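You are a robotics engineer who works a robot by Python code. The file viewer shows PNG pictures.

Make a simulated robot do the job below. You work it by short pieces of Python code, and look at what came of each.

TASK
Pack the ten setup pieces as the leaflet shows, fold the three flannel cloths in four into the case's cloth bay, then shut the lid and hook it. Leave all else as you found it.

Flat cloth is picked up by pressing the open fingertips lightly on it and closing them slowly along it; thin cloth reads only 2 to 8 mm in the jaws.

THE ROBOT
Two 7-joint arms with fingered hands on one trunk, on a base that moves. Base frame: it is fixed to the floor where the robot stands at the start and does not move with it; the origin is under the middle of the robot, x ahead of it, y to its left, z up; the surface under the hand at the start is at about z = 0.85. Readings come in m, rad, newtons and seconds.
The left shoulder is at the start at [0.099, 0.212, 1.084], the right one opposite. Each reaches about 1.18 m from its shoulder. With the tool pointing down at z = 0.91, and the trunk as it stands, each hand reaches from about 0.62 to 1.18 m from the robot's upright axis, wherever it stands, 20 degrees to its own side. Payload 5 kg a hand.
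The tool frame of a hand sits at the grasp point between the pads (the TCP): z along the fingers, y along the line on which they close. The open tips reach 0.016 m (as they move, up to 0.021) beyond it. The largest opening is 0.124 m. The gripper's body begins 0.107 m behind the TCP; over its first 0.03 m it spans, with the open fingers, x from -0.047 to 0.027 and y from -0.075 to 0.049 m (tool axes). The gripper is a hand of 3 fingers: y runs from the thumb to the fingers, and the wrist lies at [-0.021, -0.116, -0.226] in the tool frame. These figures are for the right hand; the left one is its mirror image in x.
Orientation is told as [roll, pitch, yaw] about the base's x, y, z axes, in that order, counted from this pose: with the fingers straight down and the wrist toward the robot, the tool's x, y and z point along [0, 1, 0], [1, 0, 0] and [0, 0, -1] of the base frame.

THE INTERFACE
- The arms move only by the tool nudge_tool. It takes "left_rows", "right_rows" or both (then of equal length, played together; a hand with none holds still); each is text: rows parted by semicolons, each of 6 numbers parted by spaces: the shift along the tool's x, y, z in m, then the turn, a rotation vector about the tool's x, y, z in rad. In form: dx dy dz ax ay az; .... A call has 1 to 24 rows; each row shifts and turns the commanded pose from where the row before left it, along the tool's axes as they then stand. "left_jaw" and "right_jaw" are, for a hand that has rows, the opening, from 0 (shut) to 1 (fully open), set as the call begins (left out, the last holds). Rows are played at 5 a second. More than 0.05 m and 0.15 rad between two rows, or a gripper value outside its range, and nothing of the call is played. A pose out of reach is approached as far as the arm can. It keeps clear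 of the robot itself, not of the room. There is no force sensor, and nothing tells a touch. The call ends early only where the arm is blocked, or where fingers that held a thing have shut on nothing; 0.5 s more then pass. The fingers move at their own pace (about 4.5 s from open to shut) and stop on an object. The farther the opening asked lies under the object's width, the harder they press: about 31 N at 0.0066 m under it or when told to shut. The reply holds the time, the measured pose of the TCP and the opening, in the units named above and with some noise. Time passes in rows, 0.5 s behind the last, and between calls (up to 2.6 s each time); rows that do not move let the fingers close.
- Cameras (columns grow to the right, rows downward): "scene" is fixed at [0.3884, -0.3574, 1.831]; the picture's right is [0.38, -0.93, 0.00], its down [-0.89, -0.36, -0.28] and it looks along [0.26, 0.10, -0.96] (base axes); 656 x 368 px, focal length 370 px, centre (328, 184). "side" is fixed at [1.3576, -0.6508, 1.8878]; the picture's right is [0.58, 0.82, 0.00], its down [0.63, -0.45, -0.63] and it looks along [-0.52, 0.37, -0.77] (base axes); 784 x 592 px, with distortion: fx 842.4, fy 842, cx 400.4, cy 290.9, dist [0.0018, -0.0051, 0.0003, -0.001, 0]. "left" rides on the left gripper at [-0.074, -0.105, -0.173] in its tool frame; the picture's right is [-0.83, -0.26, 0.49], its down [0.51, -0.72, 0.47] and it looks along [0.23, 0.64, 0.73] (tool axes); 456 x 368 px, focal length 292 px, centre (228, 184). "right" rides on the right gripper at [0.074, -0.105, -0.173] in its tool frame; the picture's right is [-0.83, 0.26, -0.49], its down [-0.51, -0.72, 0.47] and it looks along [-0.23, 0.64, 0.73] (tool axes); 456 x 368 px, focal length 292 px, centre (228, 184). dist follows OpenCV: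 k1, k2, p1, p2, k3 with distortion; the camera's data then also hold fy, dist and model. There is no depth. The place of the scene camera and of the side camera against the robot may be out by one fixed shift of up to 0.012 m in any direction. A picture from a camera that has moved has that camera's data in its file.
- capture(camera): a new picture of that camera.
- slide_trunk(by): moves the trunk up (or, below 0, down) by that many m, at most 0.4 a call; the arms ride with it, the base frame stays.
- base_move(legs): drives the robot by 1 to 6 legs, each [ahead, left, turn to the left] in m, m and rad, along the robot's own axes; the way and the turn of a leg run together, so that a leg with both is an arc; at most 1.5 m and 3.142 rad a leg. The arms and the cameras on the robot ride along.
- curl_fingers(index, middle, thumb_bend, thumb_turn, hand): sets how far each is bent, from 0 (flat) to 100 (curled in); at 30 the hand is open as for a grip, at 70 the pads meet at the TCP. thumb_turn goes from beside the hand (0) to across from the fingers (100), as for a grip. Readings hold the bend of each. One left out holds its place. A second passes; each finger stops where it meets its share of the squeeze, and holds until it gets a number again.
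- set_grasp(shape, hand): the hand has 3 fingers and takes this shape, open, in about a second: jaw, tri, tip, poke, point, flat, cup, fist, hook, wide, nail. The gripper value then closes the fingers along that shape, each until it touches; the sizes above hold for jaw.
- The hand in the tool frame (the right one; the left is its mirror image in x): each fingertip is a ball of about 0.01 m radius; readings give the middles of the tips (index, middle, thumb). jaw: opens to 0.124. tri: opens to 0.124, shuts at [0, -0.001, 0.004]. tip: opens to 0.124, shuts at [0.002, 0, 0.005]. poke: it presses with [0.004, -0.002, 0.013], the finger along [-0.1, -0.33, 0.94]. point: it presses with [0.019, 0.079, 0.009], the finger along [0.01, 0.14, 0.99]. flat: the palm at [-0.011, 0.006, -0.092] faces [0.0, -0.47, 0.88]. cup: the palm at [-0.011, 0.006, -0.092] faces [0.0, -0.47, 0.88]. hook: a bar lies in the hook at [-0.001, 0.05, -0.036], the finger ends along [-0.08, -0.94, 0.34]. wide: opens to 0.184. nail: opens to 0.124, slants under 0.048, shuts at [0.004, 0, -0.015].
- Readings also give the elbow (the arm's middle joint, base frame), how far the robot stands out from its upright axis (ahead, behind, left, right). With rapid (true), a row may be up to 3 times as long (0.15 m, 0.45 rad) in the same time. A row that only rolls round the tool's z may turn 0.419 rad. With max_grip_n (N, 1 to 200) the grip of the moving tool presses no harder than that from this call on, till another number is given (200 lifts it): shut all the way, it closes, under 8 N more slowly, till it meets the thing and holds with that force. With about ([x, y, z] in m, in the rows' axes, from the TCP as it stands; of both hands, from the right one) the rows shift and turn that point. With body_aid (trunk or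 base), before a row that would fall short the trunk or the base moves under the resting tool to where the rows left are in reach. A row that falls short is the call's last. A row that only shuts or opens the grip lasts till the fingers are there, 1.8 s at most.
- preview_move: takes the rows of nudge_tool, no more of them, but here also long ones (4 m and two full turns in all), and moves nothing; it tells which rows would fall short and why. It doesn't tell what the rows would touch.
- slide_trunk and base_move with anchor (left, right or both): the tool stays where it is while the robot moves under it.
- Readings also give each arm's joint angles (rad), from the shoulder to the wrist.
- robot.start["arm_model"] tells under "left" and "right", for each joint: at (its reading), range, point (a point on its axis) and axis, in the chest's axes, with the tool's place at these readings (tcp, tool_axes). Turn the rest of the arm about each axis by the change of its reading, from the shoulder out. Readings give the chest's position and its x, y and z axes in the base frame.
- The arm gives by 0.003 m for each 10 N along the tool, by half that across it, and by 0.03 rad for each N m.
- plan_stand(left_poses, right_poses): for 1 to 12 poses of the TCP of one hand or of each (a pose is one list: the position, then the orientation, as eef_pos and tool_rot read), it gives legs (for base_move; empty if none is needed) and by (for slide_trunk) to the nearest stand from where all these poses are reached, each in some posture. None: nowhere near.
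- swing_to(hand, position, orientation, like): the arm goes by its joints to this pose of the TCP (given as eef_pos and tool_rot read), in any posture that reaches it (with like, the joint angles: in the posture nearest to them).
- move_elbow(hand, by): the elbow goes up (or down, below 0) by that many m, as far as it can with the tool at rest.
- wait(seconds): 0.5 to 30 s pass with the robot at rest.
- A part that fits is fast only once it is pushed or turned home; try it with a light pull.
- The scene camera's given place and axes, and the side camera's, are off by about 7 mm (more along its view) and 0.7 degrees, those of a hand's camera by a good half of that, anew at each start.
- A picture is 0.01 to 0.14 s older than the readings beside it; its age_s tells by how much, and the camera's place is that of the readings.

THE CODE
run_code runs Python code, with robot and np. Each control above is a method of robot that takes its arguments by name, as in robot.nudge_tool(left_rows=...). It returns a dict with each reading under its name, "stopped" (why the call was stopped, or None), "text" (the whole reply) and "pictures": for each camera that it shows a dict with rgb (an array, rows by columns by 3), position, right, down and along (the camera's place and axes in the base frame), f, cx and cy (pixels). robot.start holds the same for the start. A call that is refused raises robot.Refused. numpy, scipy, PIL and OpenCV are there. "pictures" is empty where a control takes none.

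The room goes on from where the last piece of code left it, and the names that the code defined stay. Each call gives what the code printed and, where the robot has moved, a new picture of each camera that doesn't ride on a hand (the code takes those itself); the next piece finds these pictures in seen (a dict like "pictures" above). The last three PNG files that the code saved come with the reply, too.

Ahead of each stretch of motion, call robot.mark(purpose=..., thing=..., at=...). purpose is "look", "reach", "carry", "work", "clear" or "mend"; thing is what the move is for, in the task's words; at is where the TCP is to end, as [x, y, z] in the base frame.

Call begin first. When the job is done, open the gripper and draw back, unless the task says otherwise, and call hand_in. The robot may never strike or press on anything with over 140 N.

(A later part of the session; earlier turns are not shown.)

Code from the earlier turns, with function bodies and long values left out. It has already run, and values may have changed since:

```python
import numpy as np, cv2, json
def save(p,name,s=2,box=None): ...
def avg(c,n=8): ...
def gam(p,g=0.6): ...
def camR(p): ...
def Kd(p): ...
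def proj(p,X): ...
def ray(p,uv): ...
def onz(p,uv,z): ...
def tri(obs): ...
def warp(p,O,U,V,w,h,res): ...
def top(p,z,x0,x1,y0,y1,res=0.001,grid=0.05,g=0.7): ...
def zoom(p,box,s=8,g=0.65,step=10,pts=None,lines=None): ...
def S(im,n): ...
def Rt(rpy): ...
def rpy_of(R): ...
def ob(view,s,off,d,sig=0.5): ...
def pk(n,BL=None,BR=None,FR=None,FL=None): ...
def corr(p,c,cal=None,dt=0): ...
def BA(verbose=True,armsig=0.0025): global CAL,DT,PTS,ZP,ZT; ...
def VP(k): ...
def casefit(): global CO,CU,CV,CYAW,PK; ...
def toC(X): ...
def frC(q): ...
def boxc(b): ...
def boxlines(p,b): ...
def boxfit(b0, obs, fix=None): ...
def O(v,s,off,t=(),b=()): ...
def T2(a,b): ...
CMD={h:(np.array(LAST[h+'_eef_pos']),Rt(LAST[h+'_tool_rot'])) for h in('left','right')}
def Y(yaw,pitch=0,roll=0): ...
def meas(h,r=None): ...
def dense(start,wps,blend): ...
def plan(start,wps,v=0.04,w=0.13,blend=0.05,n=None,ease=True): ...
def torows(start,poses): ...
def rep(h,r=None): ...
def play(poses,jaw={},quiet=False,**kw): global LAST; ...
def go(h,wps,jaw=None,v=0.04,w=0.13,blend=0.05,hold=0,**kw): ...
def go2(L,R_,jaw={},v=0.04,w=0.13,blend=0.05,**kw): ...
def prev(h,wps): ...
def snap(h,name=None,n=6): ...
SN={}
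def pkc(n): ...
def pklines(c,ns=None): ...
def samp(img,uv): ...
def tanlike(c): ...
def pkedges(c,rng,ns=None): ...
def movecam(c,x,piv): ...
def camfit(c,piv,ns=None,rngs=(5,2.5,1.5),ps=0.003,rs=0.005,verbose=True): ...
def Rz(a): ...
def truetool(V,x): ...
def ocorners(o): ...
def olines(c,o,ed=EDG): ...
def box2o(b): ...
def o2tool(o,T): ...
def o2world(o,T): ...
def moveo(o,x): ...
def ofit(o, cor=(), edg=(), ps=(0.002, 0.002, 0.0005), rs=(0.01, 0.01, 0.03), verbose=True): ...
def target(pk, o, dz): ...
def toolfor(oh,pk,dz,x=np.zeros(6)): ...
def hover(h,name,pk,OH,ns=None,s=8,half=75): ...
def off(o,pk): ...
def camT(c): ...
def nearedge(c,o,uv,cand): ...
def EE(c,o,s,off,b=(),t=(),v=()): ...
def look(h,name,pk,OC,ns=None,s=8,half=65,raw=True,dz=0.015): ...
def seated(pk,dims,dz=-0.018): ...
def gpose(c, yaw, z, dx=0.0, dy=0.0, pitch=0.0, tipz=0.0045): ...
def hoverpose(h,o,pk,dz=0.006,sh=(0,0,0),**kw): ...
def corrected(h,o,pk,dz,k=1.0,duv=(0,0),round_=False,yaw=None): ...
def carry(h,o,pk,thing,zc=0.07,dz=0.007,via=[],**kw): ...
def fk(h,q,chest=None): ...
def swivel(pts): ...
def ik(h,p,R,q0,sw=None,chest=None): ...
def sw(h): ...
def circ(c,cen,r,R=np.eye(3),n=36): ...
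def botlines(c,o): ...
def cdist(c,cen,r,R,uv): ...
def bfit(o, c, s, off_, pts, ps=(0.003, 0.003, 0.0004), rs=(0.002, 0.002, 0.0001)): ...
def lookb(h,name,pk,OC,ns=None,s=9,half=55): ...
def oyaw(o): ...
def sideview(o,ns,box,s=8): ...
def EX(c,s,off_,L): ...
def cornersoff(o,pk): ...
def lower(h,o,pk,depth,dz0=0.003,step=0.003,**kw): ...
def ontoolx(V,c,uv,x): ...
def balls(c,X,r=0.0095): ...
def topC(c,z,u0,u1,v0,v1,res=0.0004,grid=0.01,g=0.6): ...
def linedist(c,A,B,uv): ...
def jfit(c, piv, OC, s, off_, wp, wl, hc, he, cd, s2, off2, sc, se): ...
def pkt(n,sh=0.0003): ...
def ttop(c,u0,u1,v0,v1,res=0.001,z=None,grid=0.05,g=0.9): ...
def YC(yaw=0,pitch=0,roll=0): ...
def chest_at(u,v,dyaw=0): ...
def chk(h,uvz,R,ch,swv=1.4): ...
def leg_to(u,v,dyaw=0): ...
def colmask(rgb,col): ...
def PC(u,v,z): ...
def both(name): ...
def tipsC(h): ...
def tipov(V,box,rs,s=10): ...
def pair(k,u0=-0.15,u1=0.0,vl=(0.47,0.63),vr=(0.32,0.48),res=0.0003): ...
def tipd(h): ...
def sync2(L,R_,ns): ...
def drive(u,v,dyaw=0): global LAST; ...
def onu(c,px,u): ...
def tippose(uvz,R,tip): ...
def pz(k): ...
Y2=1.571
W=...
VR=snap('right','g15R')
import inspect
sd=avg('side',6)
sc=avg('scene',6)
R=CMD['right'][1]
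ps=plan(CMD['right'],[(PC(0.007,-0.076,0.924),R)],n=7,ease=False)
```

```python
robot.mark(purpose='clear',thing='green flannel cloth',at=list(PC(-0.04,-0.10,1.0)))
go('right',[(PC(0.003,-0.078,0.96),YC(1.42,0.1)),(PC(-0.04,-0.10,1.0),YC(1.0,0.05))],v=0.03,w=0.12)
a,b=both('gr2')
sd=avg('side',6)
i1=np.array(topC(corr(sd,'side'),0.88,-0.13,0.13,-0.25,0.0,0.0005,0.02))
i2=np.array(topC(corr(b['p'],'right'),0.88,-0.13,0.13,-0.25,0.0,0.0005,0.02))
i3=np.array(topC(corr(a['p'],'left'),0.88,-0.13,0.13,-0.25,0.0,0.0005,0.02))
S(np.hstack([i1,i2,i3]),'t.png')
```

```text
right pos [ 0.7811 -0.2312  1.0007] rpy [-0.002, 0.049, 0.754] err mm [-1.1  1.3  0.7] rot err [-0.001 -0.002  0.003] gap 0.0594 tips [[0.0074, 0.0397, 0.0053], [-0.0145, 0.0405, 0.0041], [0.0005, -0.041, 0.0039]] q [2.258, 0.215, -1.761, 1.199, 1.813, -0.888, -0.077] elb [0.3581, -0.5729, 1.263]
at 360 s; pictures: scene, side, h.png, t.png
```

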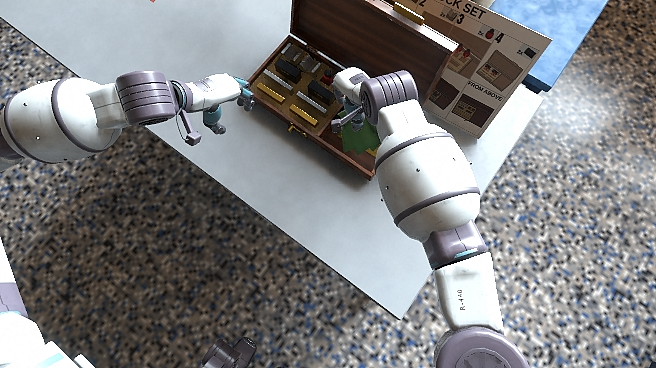

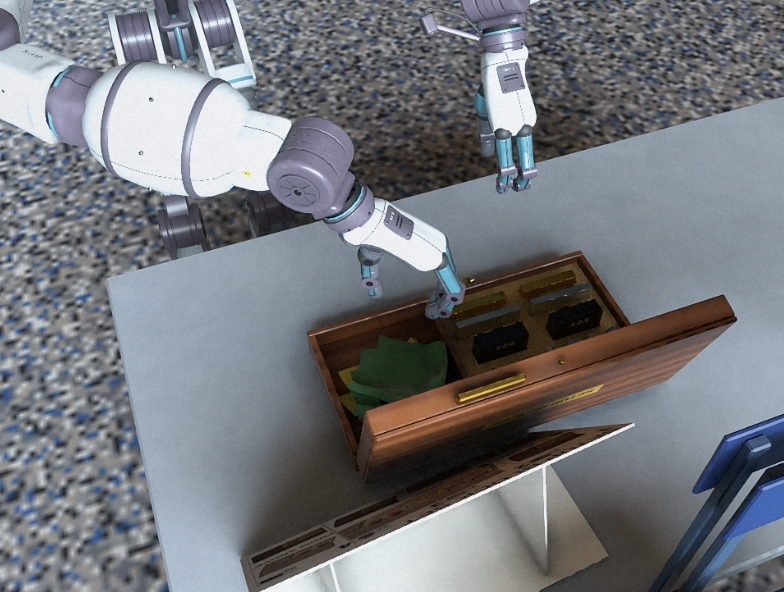

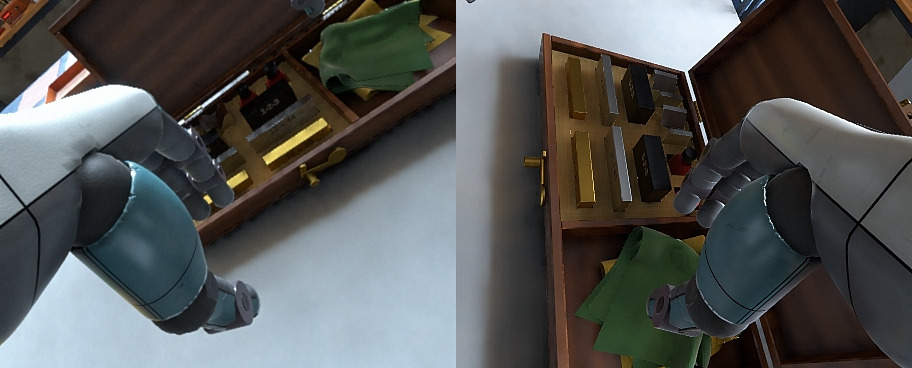

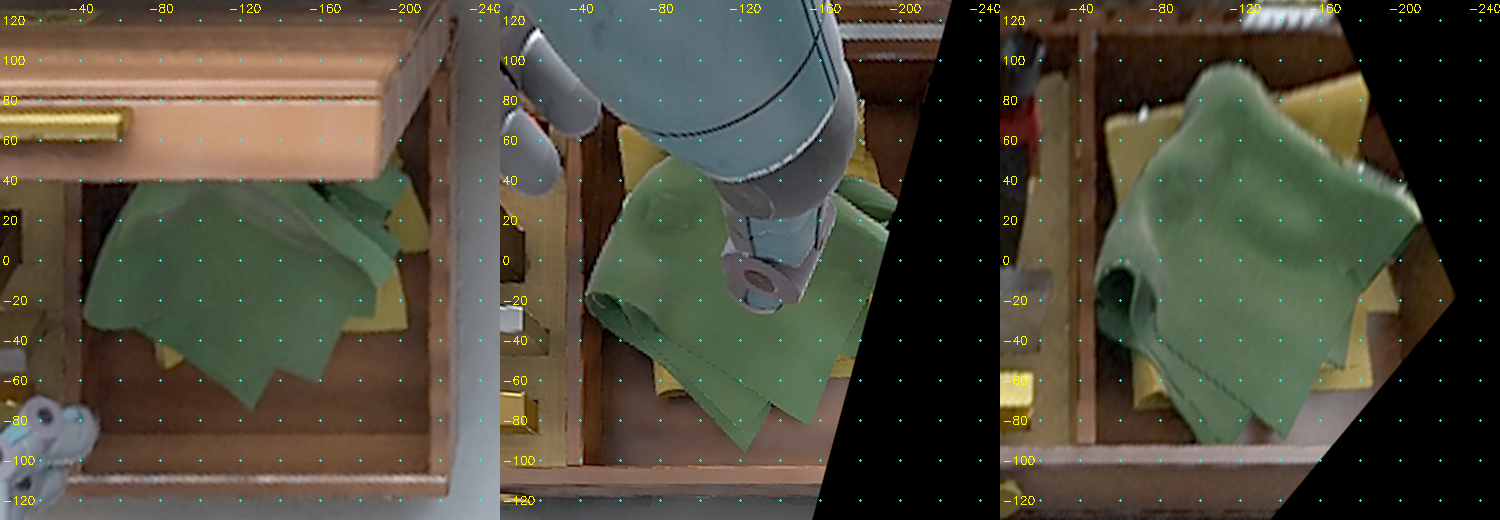

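```python
a=snap('left',n=12); b=snap('right',n=12); sd=avg('side',12); sc=avg('scene',12)
S(zoom(a['p'],(295,0,456,120),7,0.55,0),'z1.png')
S(zoom(sd,(325,320,465,440),8,0.5,0),'z2.png')
S(zoom(b['p'],(100,210,290,368),6,0.55,0),'z3.png')
```

```text
at 360 s; pictures: z1.png, z2.png, z3.png
```

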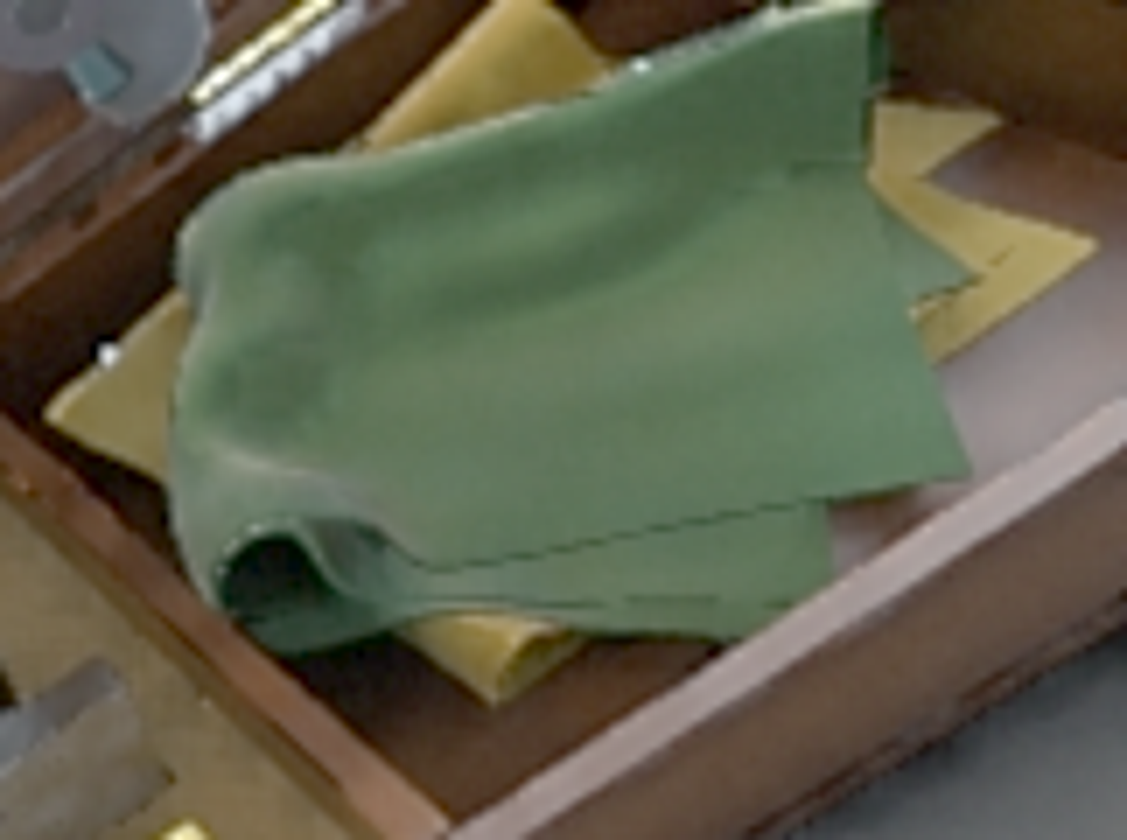

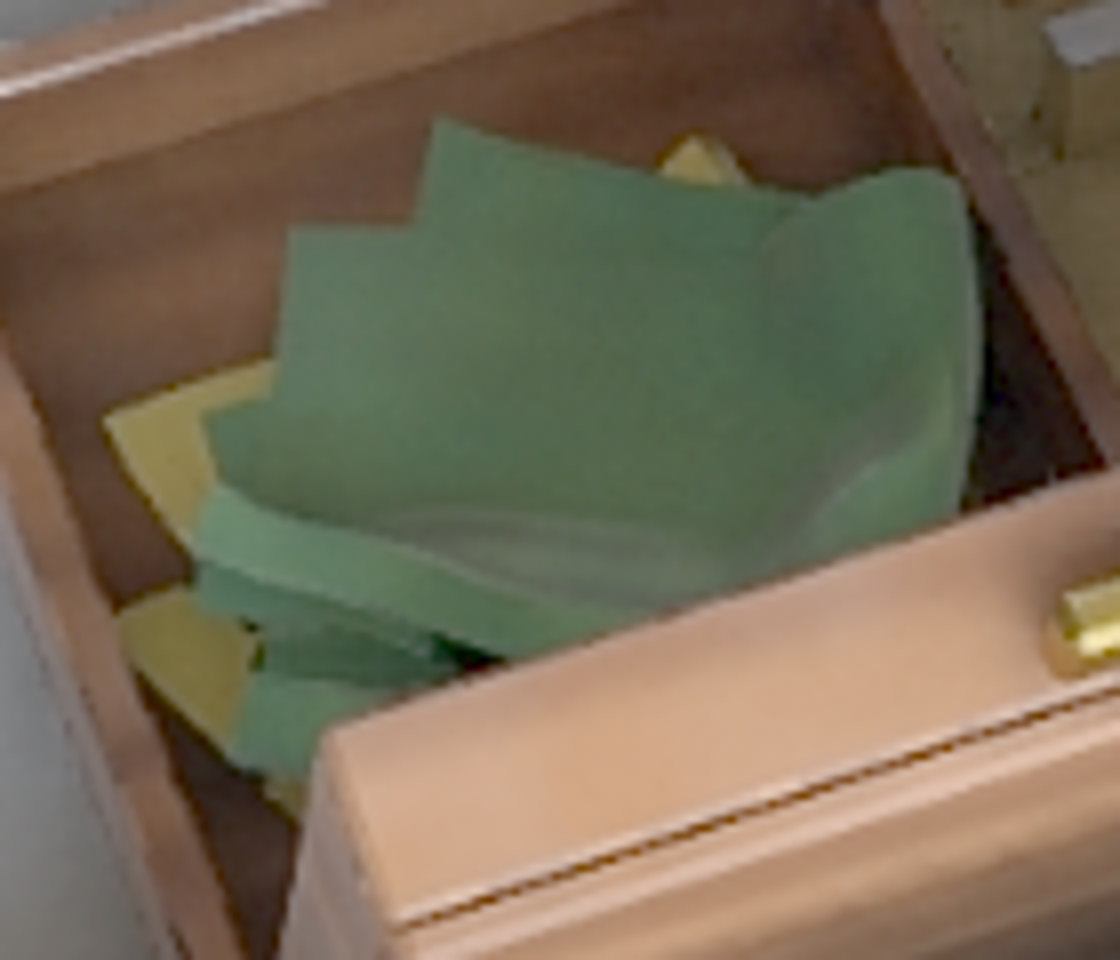

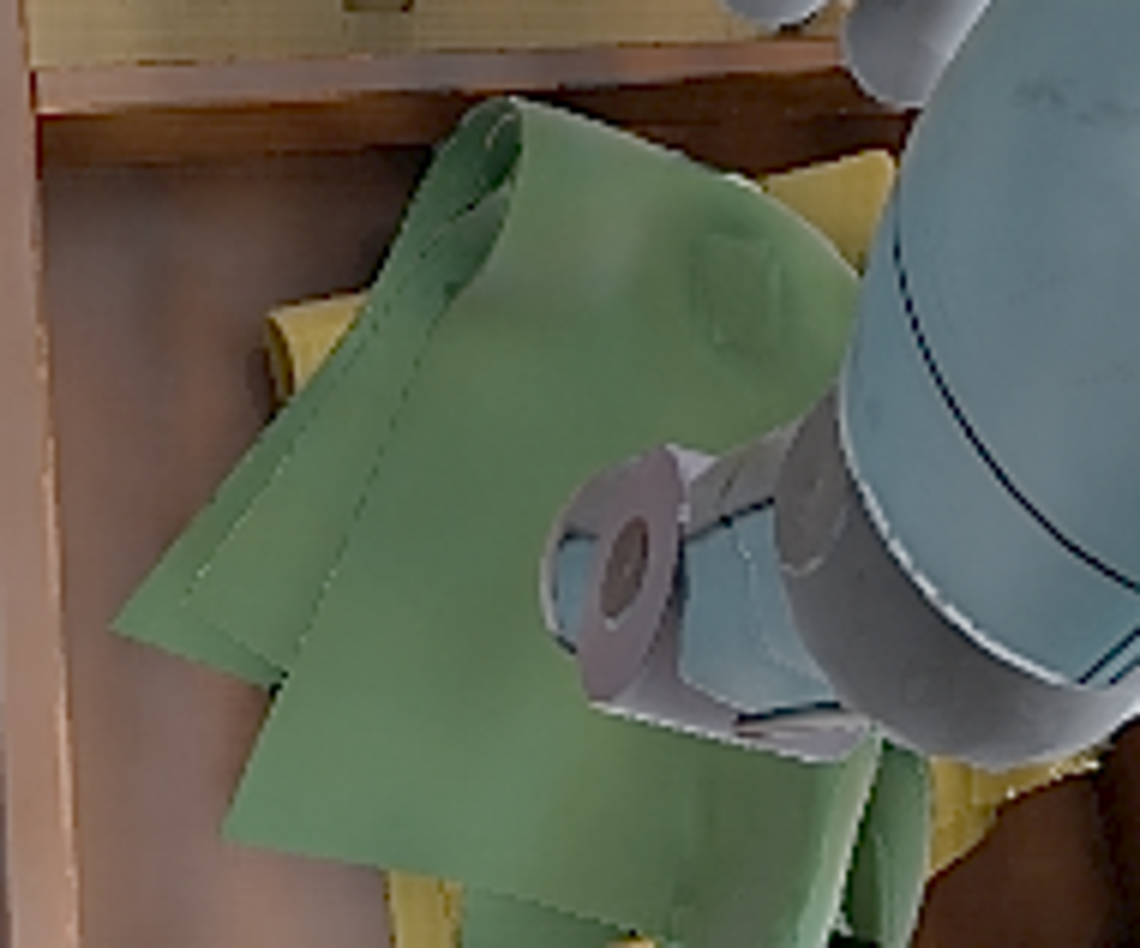

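```python
robot.mark(purpose='reach',thing='red flannel cloth',at=list(PC(-0.02,-0.22,1.0)))
go('right',[(PC(-0.02,-0.22,1.0),YC(0.45,0.0))],v=0.035,w=0.13)
b=snap('right','gr3R',12)
S(zoom(b['p'],(0,120,300,368),4,0.55,0),'z3.png')
S(np.array(topC(corr(b['p'],'right'),0.87,-0.13,0.13,-0.25,0.0,0.0003,0.02)),'t.png')
```

```text
right pos [ 0.7712 -0.3519  1.0008] rpy [0.001, -0.005, 0.206] err mm [-0.7  1.8  0.8] rot err [ 0.002 -0.005  0.005] gap 0.0594 tips [[0.0074, 0.0397, 0.0053], [-0.0145, 0.0405, 0.0041], [0.0005, -0.041, 0.0039]] q [2.405, 0.391, -1.976, 1.44, 1.489, -0.784, 0.691] elb [0.306, -0.645, 1.318]
at 362 s; pictures: scene, side, z3.png, t.png
```

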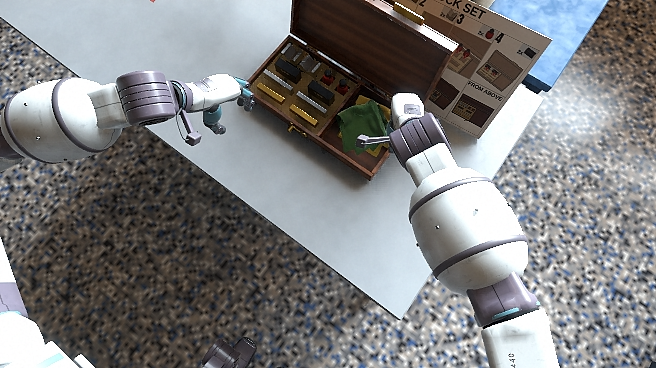

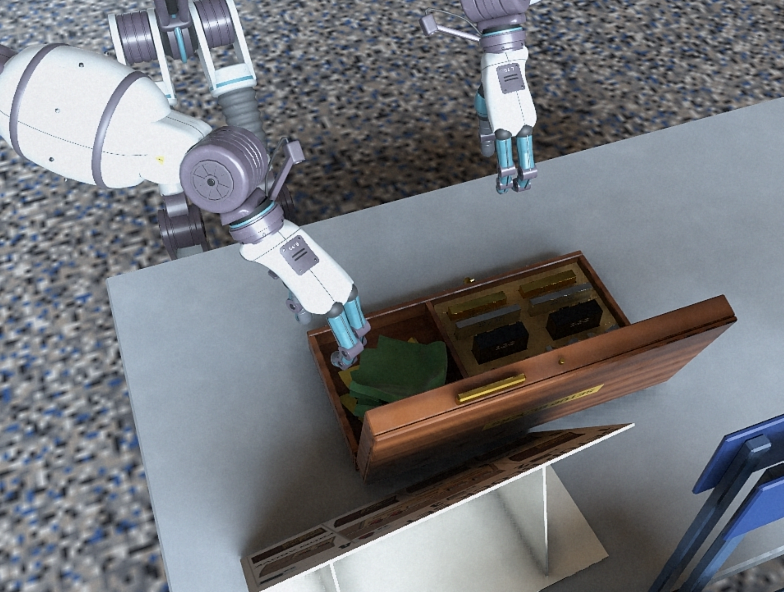

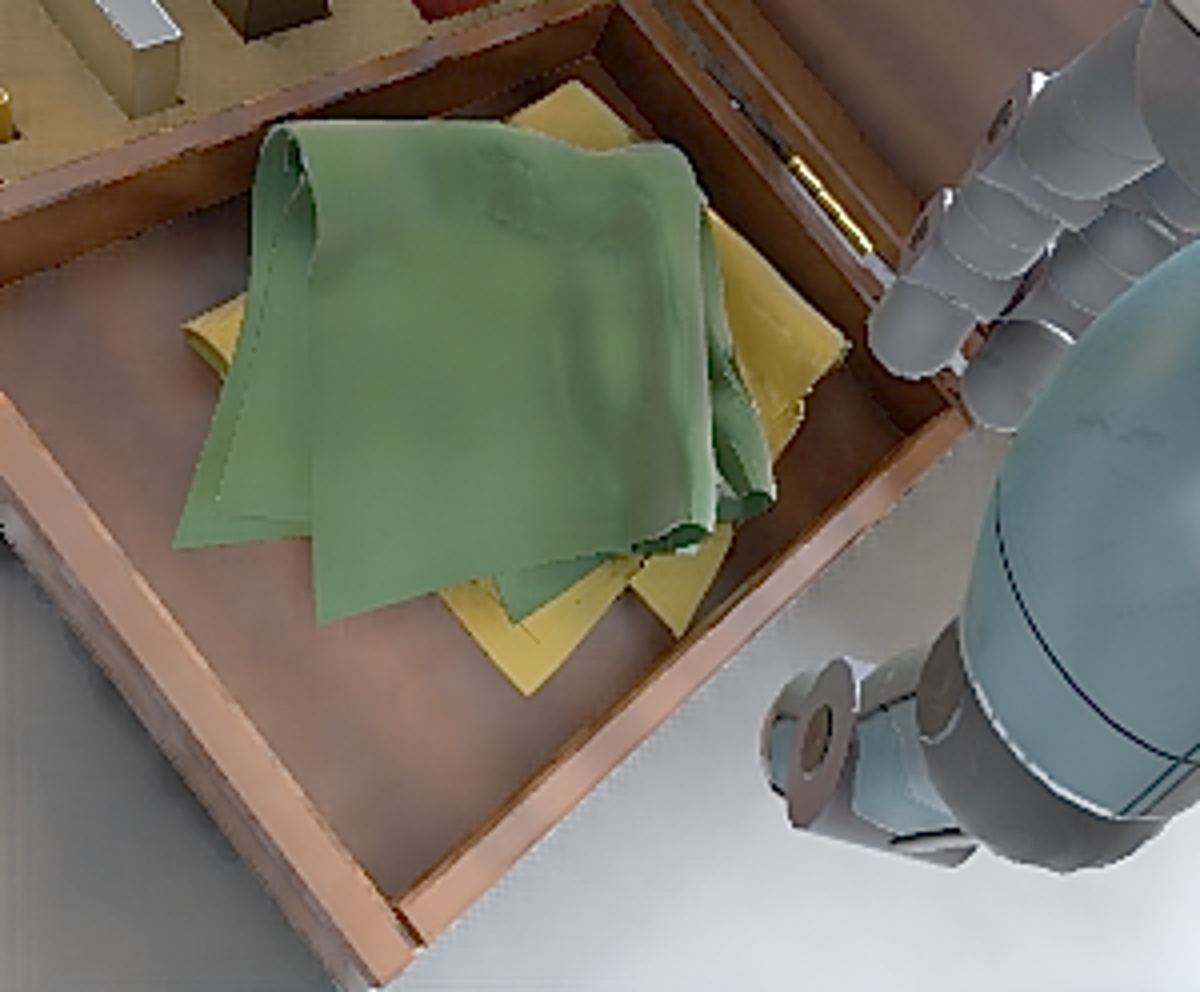

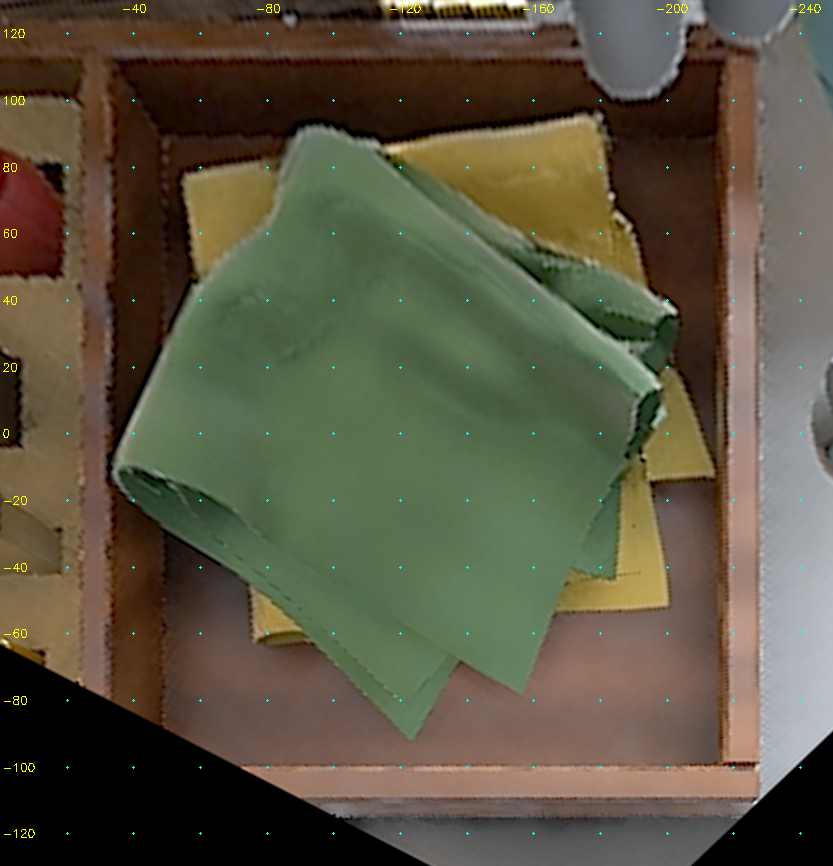

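```python
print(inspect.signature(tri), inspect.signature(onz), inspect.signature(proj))
cR=corr(SN['gr3R']['p'],'right'); cL=corr(SN['gr2L']['p'],'left'); cS=corr(sd,'side'); cR2=corr(SN['gr2R']['p'],'right')
pts={'C':[(cR,(128.75,275.25)),(cL,(435,39.7)),(cS,(350.6,371.9))],
'D':[(cR,(79.75,275.5)),(cL,(433.3,67.4)),(cS,(361.25,348.5)),(cR2,(100+225/6,210+835/6))],
'A':[(cR,(43.75,256.75)),(cS,(379.75,335)),(cR2,(100+112/6,210+628/6))],
'Y':[(cR,(132,293.5)),(cL,(451.7,34.3)),(cS,(338.4,372.5))],
'Yfar':[(cR,(212,206.25)),(cL,(295+535/7,-1.5))],
'loopnear':[(cR,(283/4,120+125/4)),(cL,(295+255/7,522/7)),(cR2,(100+510/6,210+100/6))],
'tubeend':[(cR,(700/4,120+522/4)),(cL,(295+868/7,5/7)),(cS,(325+215/8,320+500/8))],
}
for k,o in pts.items():
    X,r=tri(o); print(k,toC(X).round(4),np.round(r,1))
for k,px in [('C',(128.75,275.25)),('ChemD',(123,263.75)),('CsideT',(151.25,259.5)),('Y',(132,293.5)),('Yfar',(212,206.25)),('botTube',(770/4,120+500/4)),('D',(79.75,275.5))]:
    print(k,[toC(onz(cR,px,z)).round(4) for z in (0.86,0.865,0.875)])
```

```text
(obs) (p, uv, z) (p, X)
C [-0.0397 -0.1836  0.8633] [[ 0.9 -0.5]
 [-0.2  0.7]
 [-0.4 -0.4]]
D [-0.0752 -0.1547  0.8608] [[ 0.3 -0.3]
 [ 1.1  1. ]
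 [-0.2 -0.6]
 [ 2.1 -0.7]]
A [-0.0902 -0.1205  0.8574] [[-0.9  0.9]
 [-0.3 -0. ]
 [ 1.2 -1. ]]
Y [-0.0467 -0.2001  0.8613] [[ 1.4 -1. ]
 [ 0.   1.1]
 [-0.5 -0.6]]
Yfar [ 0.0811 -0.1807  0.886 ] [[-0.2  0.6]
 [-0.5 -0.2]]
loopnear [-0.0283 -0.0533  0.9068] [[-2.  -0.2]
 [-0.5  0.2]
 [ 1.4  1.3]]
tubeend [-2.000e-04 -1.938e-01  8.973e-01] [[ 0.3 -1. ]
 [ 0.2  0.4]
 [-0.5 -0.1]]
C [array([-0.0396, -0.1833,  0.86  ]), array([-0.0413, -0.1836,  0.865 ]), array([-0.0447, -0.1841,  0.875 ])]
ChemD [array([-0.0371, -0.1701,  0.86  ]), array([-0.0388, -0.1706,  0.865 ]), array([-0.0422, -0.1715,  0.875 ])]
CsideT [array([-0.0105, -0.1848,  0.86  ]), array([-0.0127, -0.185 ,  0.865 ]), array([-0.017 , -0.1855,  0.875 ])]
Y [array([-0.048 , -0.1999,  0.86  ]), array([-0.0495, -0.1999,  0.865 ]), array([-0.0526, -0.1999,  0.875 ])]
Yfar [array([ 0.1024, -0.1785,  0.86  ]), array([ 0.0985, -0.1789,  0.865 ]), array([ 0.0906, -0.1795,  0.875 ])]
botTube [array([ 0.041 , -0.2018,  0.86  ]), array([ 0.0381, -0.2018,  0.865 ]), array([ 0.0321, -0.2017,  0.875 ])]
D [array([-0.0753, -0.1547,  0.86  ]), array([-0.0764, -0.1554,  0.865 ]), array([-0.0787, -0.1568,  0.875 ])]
at 362 s; pictures: none, as the robot has not moved
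```

```python
F=np.array([0.072,-0.163]); T0=np.array([-0.034,-0.180]); T1=np.array([-0.0713,-0.170])
def spread(T,z,pitch=0.0):
    d=F-T; yaw=np.arctan2(d[1],d[0]); m=(F+T)/2
    return (PC(m[0],m[1],z),YC(yaw,pitch))
robot.mark(purpose='mend',thing='green flannel cloth',at=list(spread(T0,0.875)[0]))
print(prev('right',[spread(T0,0.93),spread(T0,0.875),spread(T1,0.875)]))
go('right',[spread(T0,0.95),spread(T0,0.897)],jaw=0.0865,v=0.025,w=0.11,blend=0.02)
print(tipsC('right'))
b=snap('right','gm0',10); c=corr(b['p'],'right')
tp=[proj(c,frC(x)) for x in tipsC('right')]+[proj(c,frC([-0.0397,-0.1836,0.8633])),proj(c,frC([T0[0],T0[1],0.863]))]
S(zoom(b['p'],(60,120,360,368),4,0.55,0,pts=tp),'z3.png')
sd=avg('side',8); S(zoom(sd,(300,290,465,440),6,0.5,0),'z2.png')
```

```text
every row is in reach
right fingertips at the last pose, as now bent (base frame): [[0.845, -0.306, 0.871], [0.84, -0.329, 0.871], [0.764, -0.298, 0.872]]
right pos [ 0.8208 -0.315   0.8978] rpy [-0.005, -0.002, -0.085] err mm [-0.9  1.3  0.8] rot err [-0.005 -0.002  0.005] gap 0.0882 tips [[0.008, 0.0531, 0.0055], [-0.015, 0.0535, 0.0043], [0.0004, -0.054, 0.0034]] q [2.286, 0.19, -2.063, 1.257, 1.286, -0.82, 1.117] elb [0.36, -0.5651, 1.269]
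[[ 0.06890536 -0.15387642  0.89236628]
 [ 0.07305909 -0.17649534  0.89368206]
 [-0.0355141  -0.17888551  0.89429005]]
Traceback (most recent call last):
  File "code174", line 11, in <module>
    S(zoom(b['p'],(60,120,360,368),4,0.55,0,pts=tp),'z3.png')
      ~~~~^^^^^^^^^^^^^^^^^^^^^^^^^^^^^^^^^^^^^^^^^
  File "code4", line 14, in zoom
    for q in pts: cv2.circle(im,(int(round((q[0]-x0)*s)),int(round((q[1]-y0)*s))),3,(255,0,255),1)
                                     ~~~~~^^^^^^^^^^^^^
TypeError: type numpy.ndarray doesn't define __round__ method
at 364 s; pictures: scene, side
```

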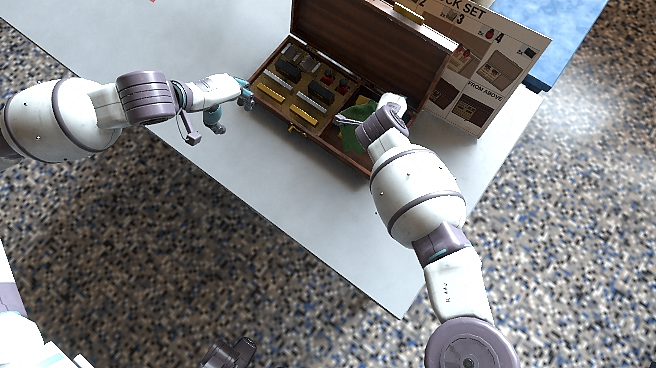

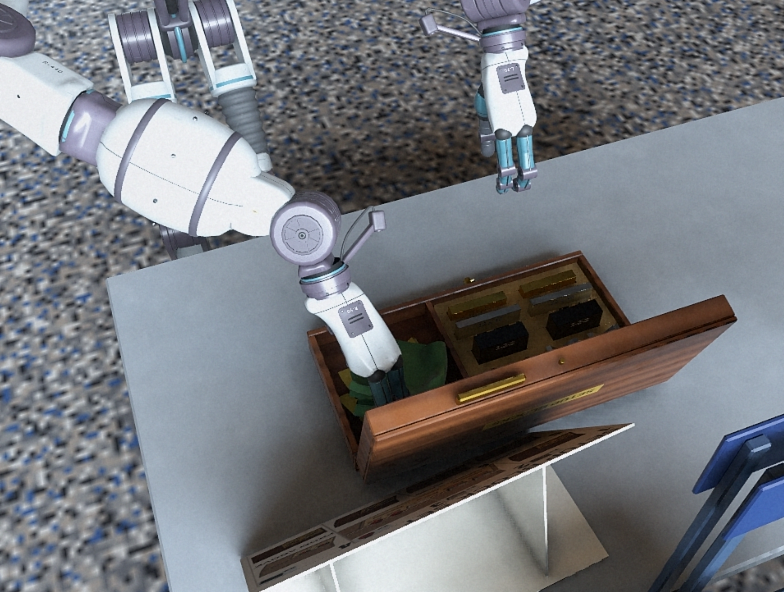

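```python
pj=lambda c,x: np.ravel(proj(c,frC(x)))[:2]
tp=[pj(c,x) for x in tipsC('right')]+[pj(c,[-0.0397,-0.1836,0.8633]),pj(c,[T0[0],T0[1],0.863]),pj(c,[-0.0752,-0.1547,0.8608]),pj(c,[-0.0902,-0.1205,0.8574])]
print(np.round(tp,1))
S(zoom(b['p'],(60,120,360,368),4,0.55,0,pts=tp),'z3.png')
sd=avg('side',8); S(zoom(sd,(300,290,465,440),6,0.5,0),'z2.png')
a=snap('left',n=10); S(zoom(a['p'],(295,0,456,120),7,0.55,0),'z1.png')
```

```text
[[232.3 191. ]
 [255.2 203.2]
 [201.7 325. ]
 [184.7 340.6]
 [184.4 329.6]
 [114.9 373.8]
 [ 44.2 369.9]]
at 364 s; pictures: z3.png, z2.png, z1.png
```

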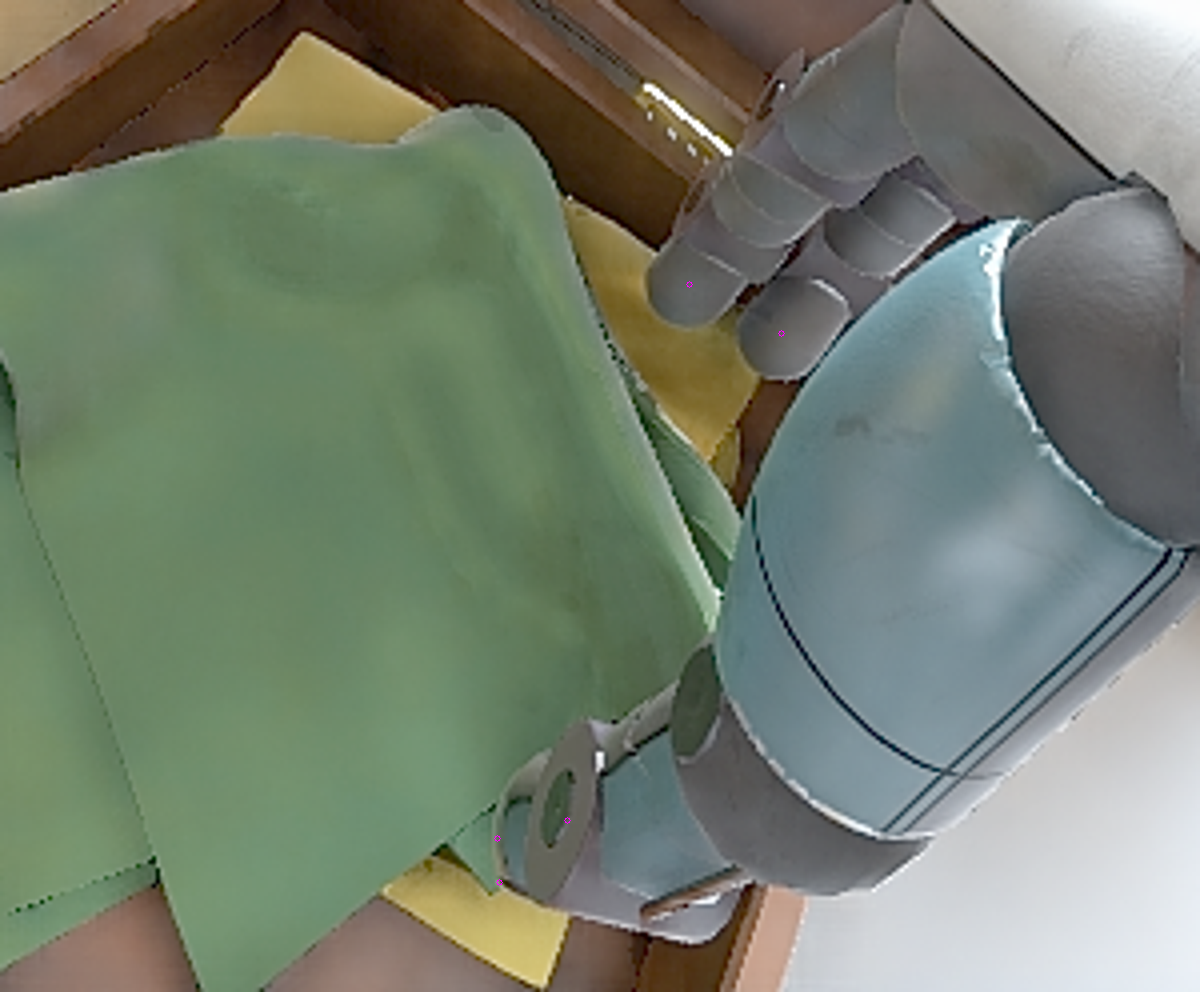

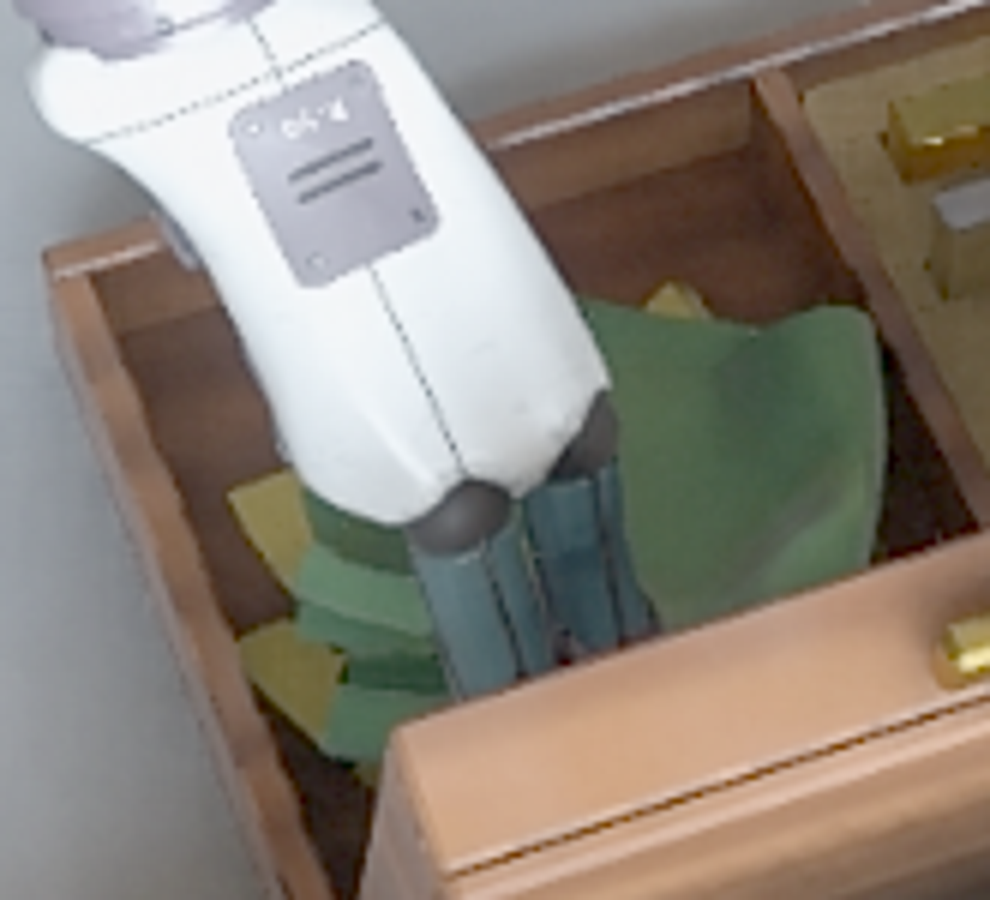

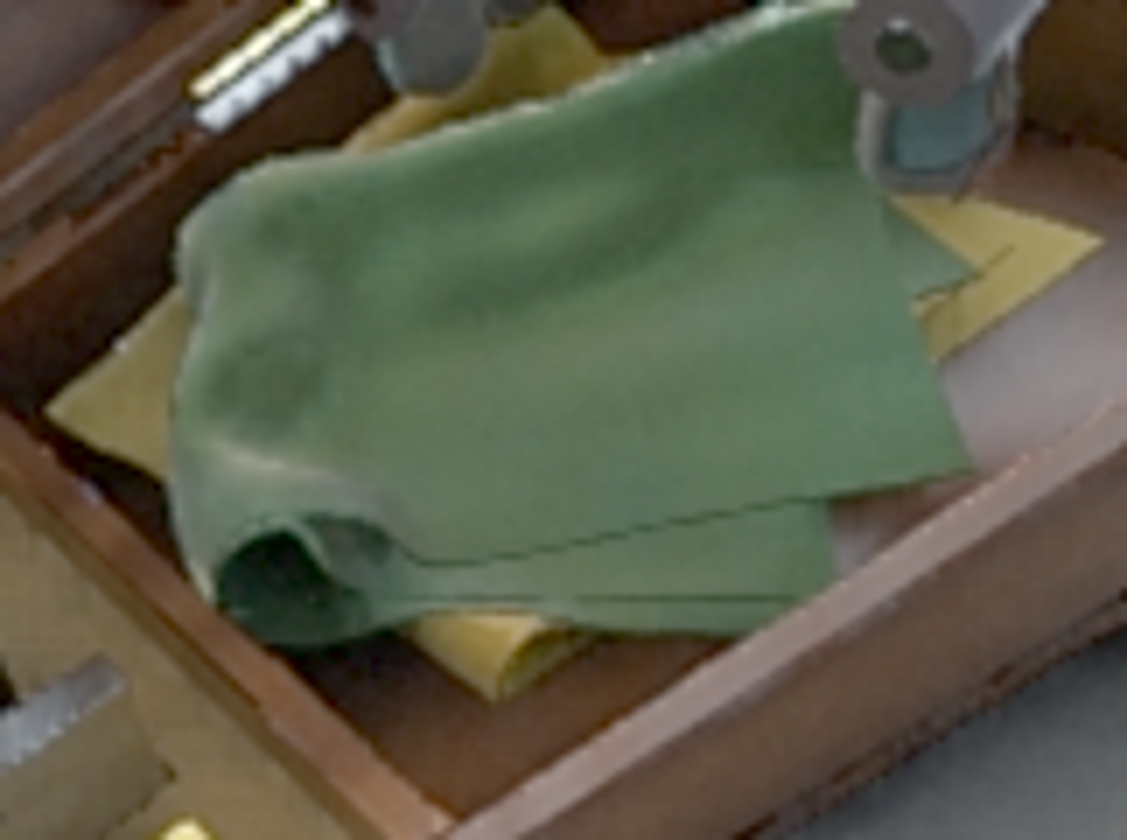

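```python
F=np.array([0.074,-0.164]); T0=np.array([-0.032,-0.180])
go('right',[spread(T0,0.880,0.002)],v=0.008,w=0.11)
print(tipsC('right'))
go('right',[spread(T0,0.8745,0.006)],v=0.003,w=0.11)
print(tipsC('right'))
a,b=both('gm1')
```

```text
right pos [ 0.8218 -0.3159  0.8818] rpy [0.001, 0.0, -0.095] err mm [-1.7  1.4  1.8] rot err [ 0.001 -0.002  0.005] gap 0.0879 tips [[0.008, 0.0531, 0.0055], [-0.0144, 0.0521, 0.0054], [0.0004, -0.054, 0.0034]] q [2.241, 0.201, -2.021, 1.244, 1.239, -0.836, 1.122] elb [0.362, -0.5689, 1.248]
[[ 0.07024357 -0.15498255  0.876308  ]
 [ 0.07269889 -0.17727011  0.8763856 ]
 [-0.03441479 -0.17895812  0.8784004 ]]
right pos [ 0.8219 -0.3162  0.879 ] rpy [-0.003, -0.005, -0.101] err mm [-1.6  1.1  4.5] rot err [-0.004 -0.011 -0.001] gap 0.0876 tips [[0.008, 0.0531, 0.0055], [-0.0164, 0.0526, 0.005], [0.0004, -0.054, 0.0034]] q [2.236, 0.197, -2.025, 1.243, 1.223, -0.838, 1.136] elb [0.3618, -0.5681, 1.246]
[[ 0.07053994 -0.15557412  0.87374159]
 [ 0.0736485  -0.17977889  0.87431228]
 [-0.03427081 -0.17891434  0.87532886]]
at 366 s; pictures: scene, side, h.png
```

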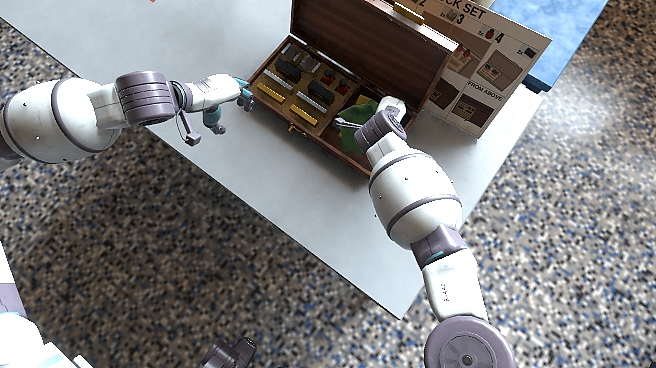

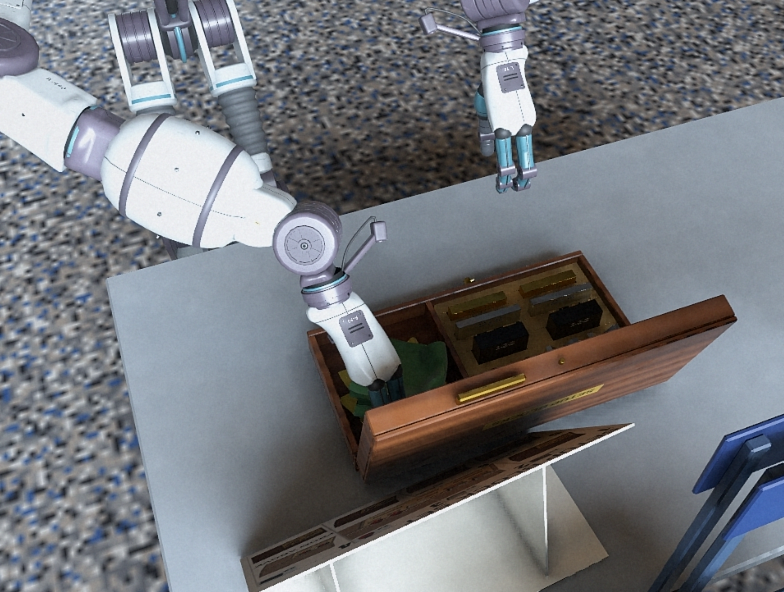

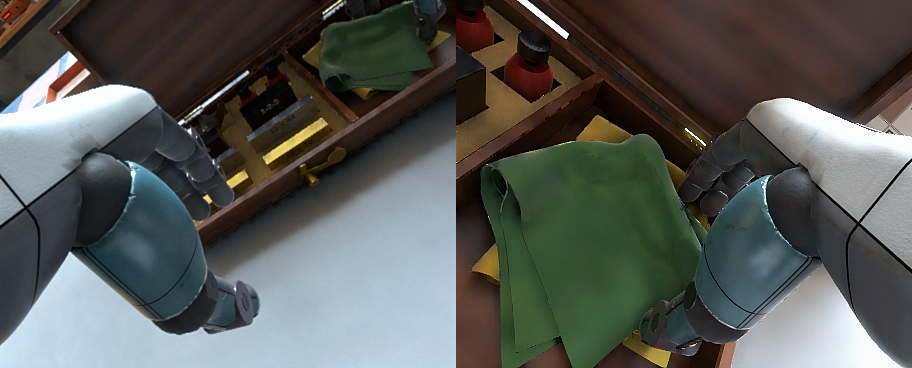

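```python
a=snap('left',n=12); b=snap('right',n=12)
S(zoom(a['p'],(376,0,456,80),11,0.55,0),'z1.png')
S(zoom(b['p'],(140,270,280,368),8,0.55,0),'z3.png')
```

```text
at 366 s; pictures: z1.png, z3.png
```

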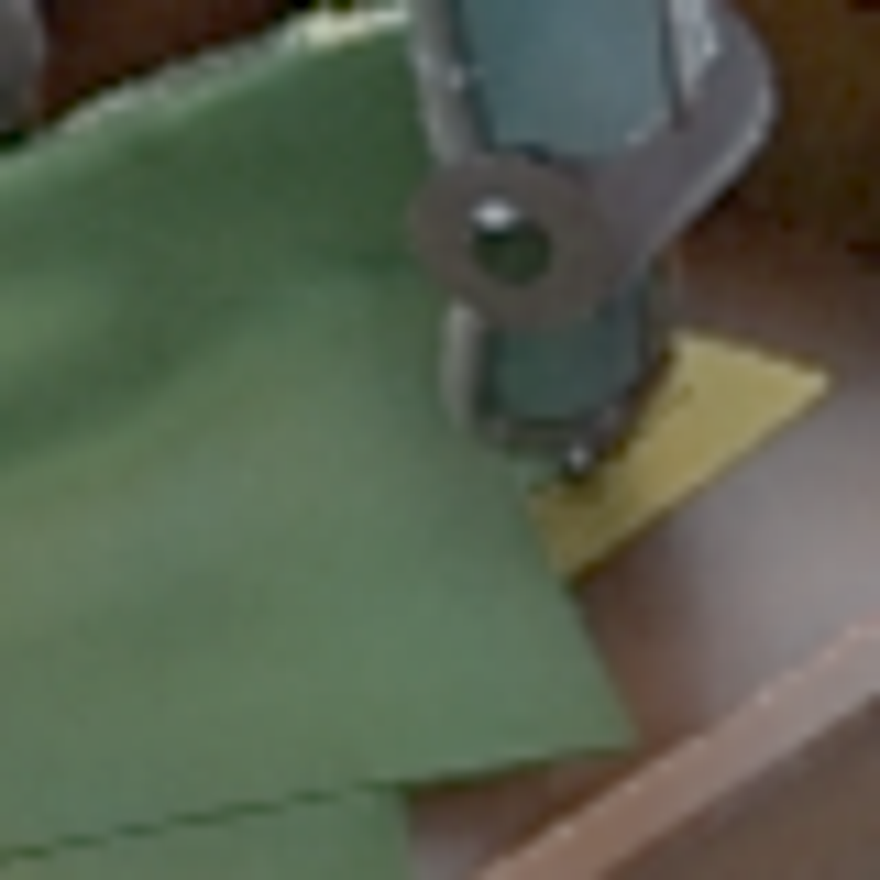

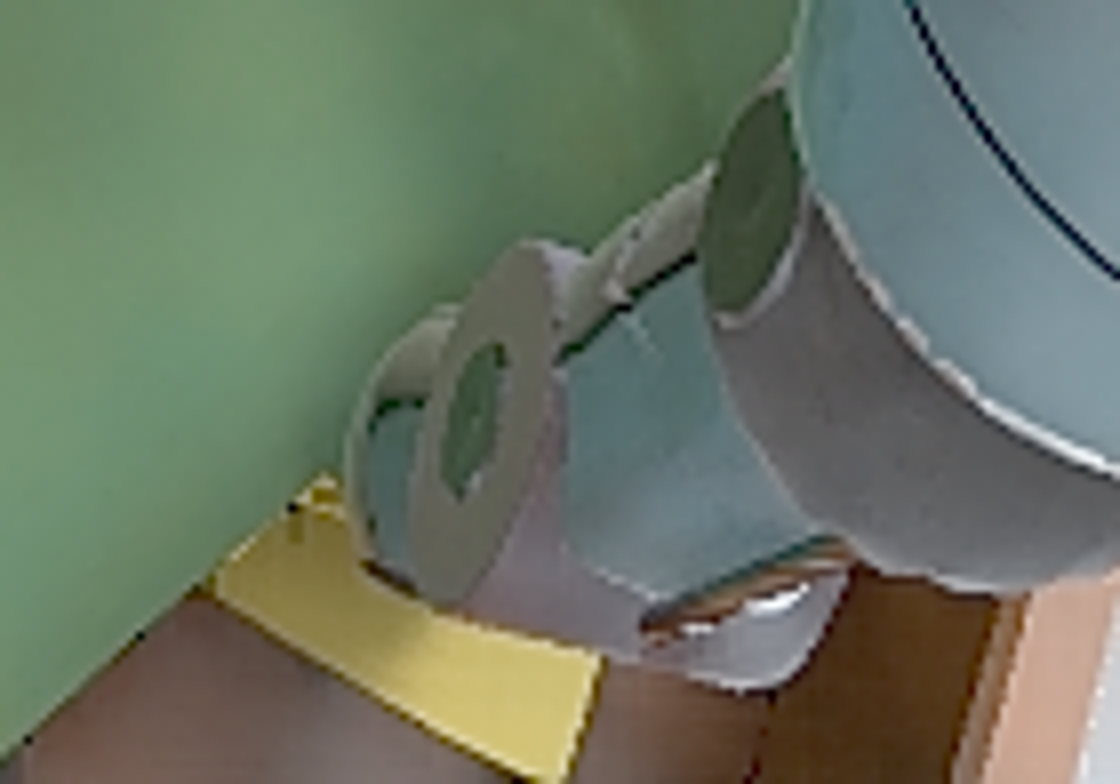

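```python
play({'right':[spread(T0,0.8745,-0.026)]})
print(tipsC('right'))
Tm=np.array([-0.0505,-0.177])
play({'right':plan(CMD['right'],[spread(Tm,0.8732,-0.036)],n=3,ease=False)},{'right':0.106})
print(tipsC('right'))
a=snap('left',n=10); b=snap('right',n=10)
S(zoom(a['p'],(295,0,456,120),7,0.55,0),'z1.png')
S(zoom(b['p'],(0,100,300,368),3.5,0.55,0),'z3.png')
```

```text
right pos [ 0.822  -0.3164  0.8777] rpy [-0.002, -0.028, -0.103] err mm [-1.5  0.9  3.2] rot err [-0.002 -0.002 -0.004] gap 0.0864 tips [[0.0074, 0.0536, 0.0041], [-0.015, 0.0529, 0.0047], [0.0004, -0.054, 0.0034]] q [2.238, 0.202, -2.03, 1.265, 1.18, -0.829, 1.18] elb [0.361, -0.5711, 1.246]
[[ 0.07136504 -0.15634866  0.87508743]
 [ 0.07395458 -0.17861015  0.87451285]
 [-0.03404249 -0.17895882  0.87278874]]
right pos [ 0.813  -0.3123  0.8749] rpy [-0.004, -0.037, -0.143] err mm [-1.9  1.3  1.7] rot err [-0.004 -0.     0.002] gap 0.1098 tips [[0.0095, 0.0661, 0.0051], [-0.0152, 0.0656, 0.0049], [-0.0012, -0.0665, 0.0029]] q [2.243, 0.204, -2.035, 1.302, 1.133, -0.862, 1.269] elb [0.3609, -0.5708, 1.2479]
[[ 0.07445369 -0.15328153  0.8722107 ]
 [ 0.07656731 -0.17789523  0.8724908 ]
 [-0.05625489 -0.17798502  0.86954687]]
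at 369 s; pictures: scene, side, z1.png, z3.png
```

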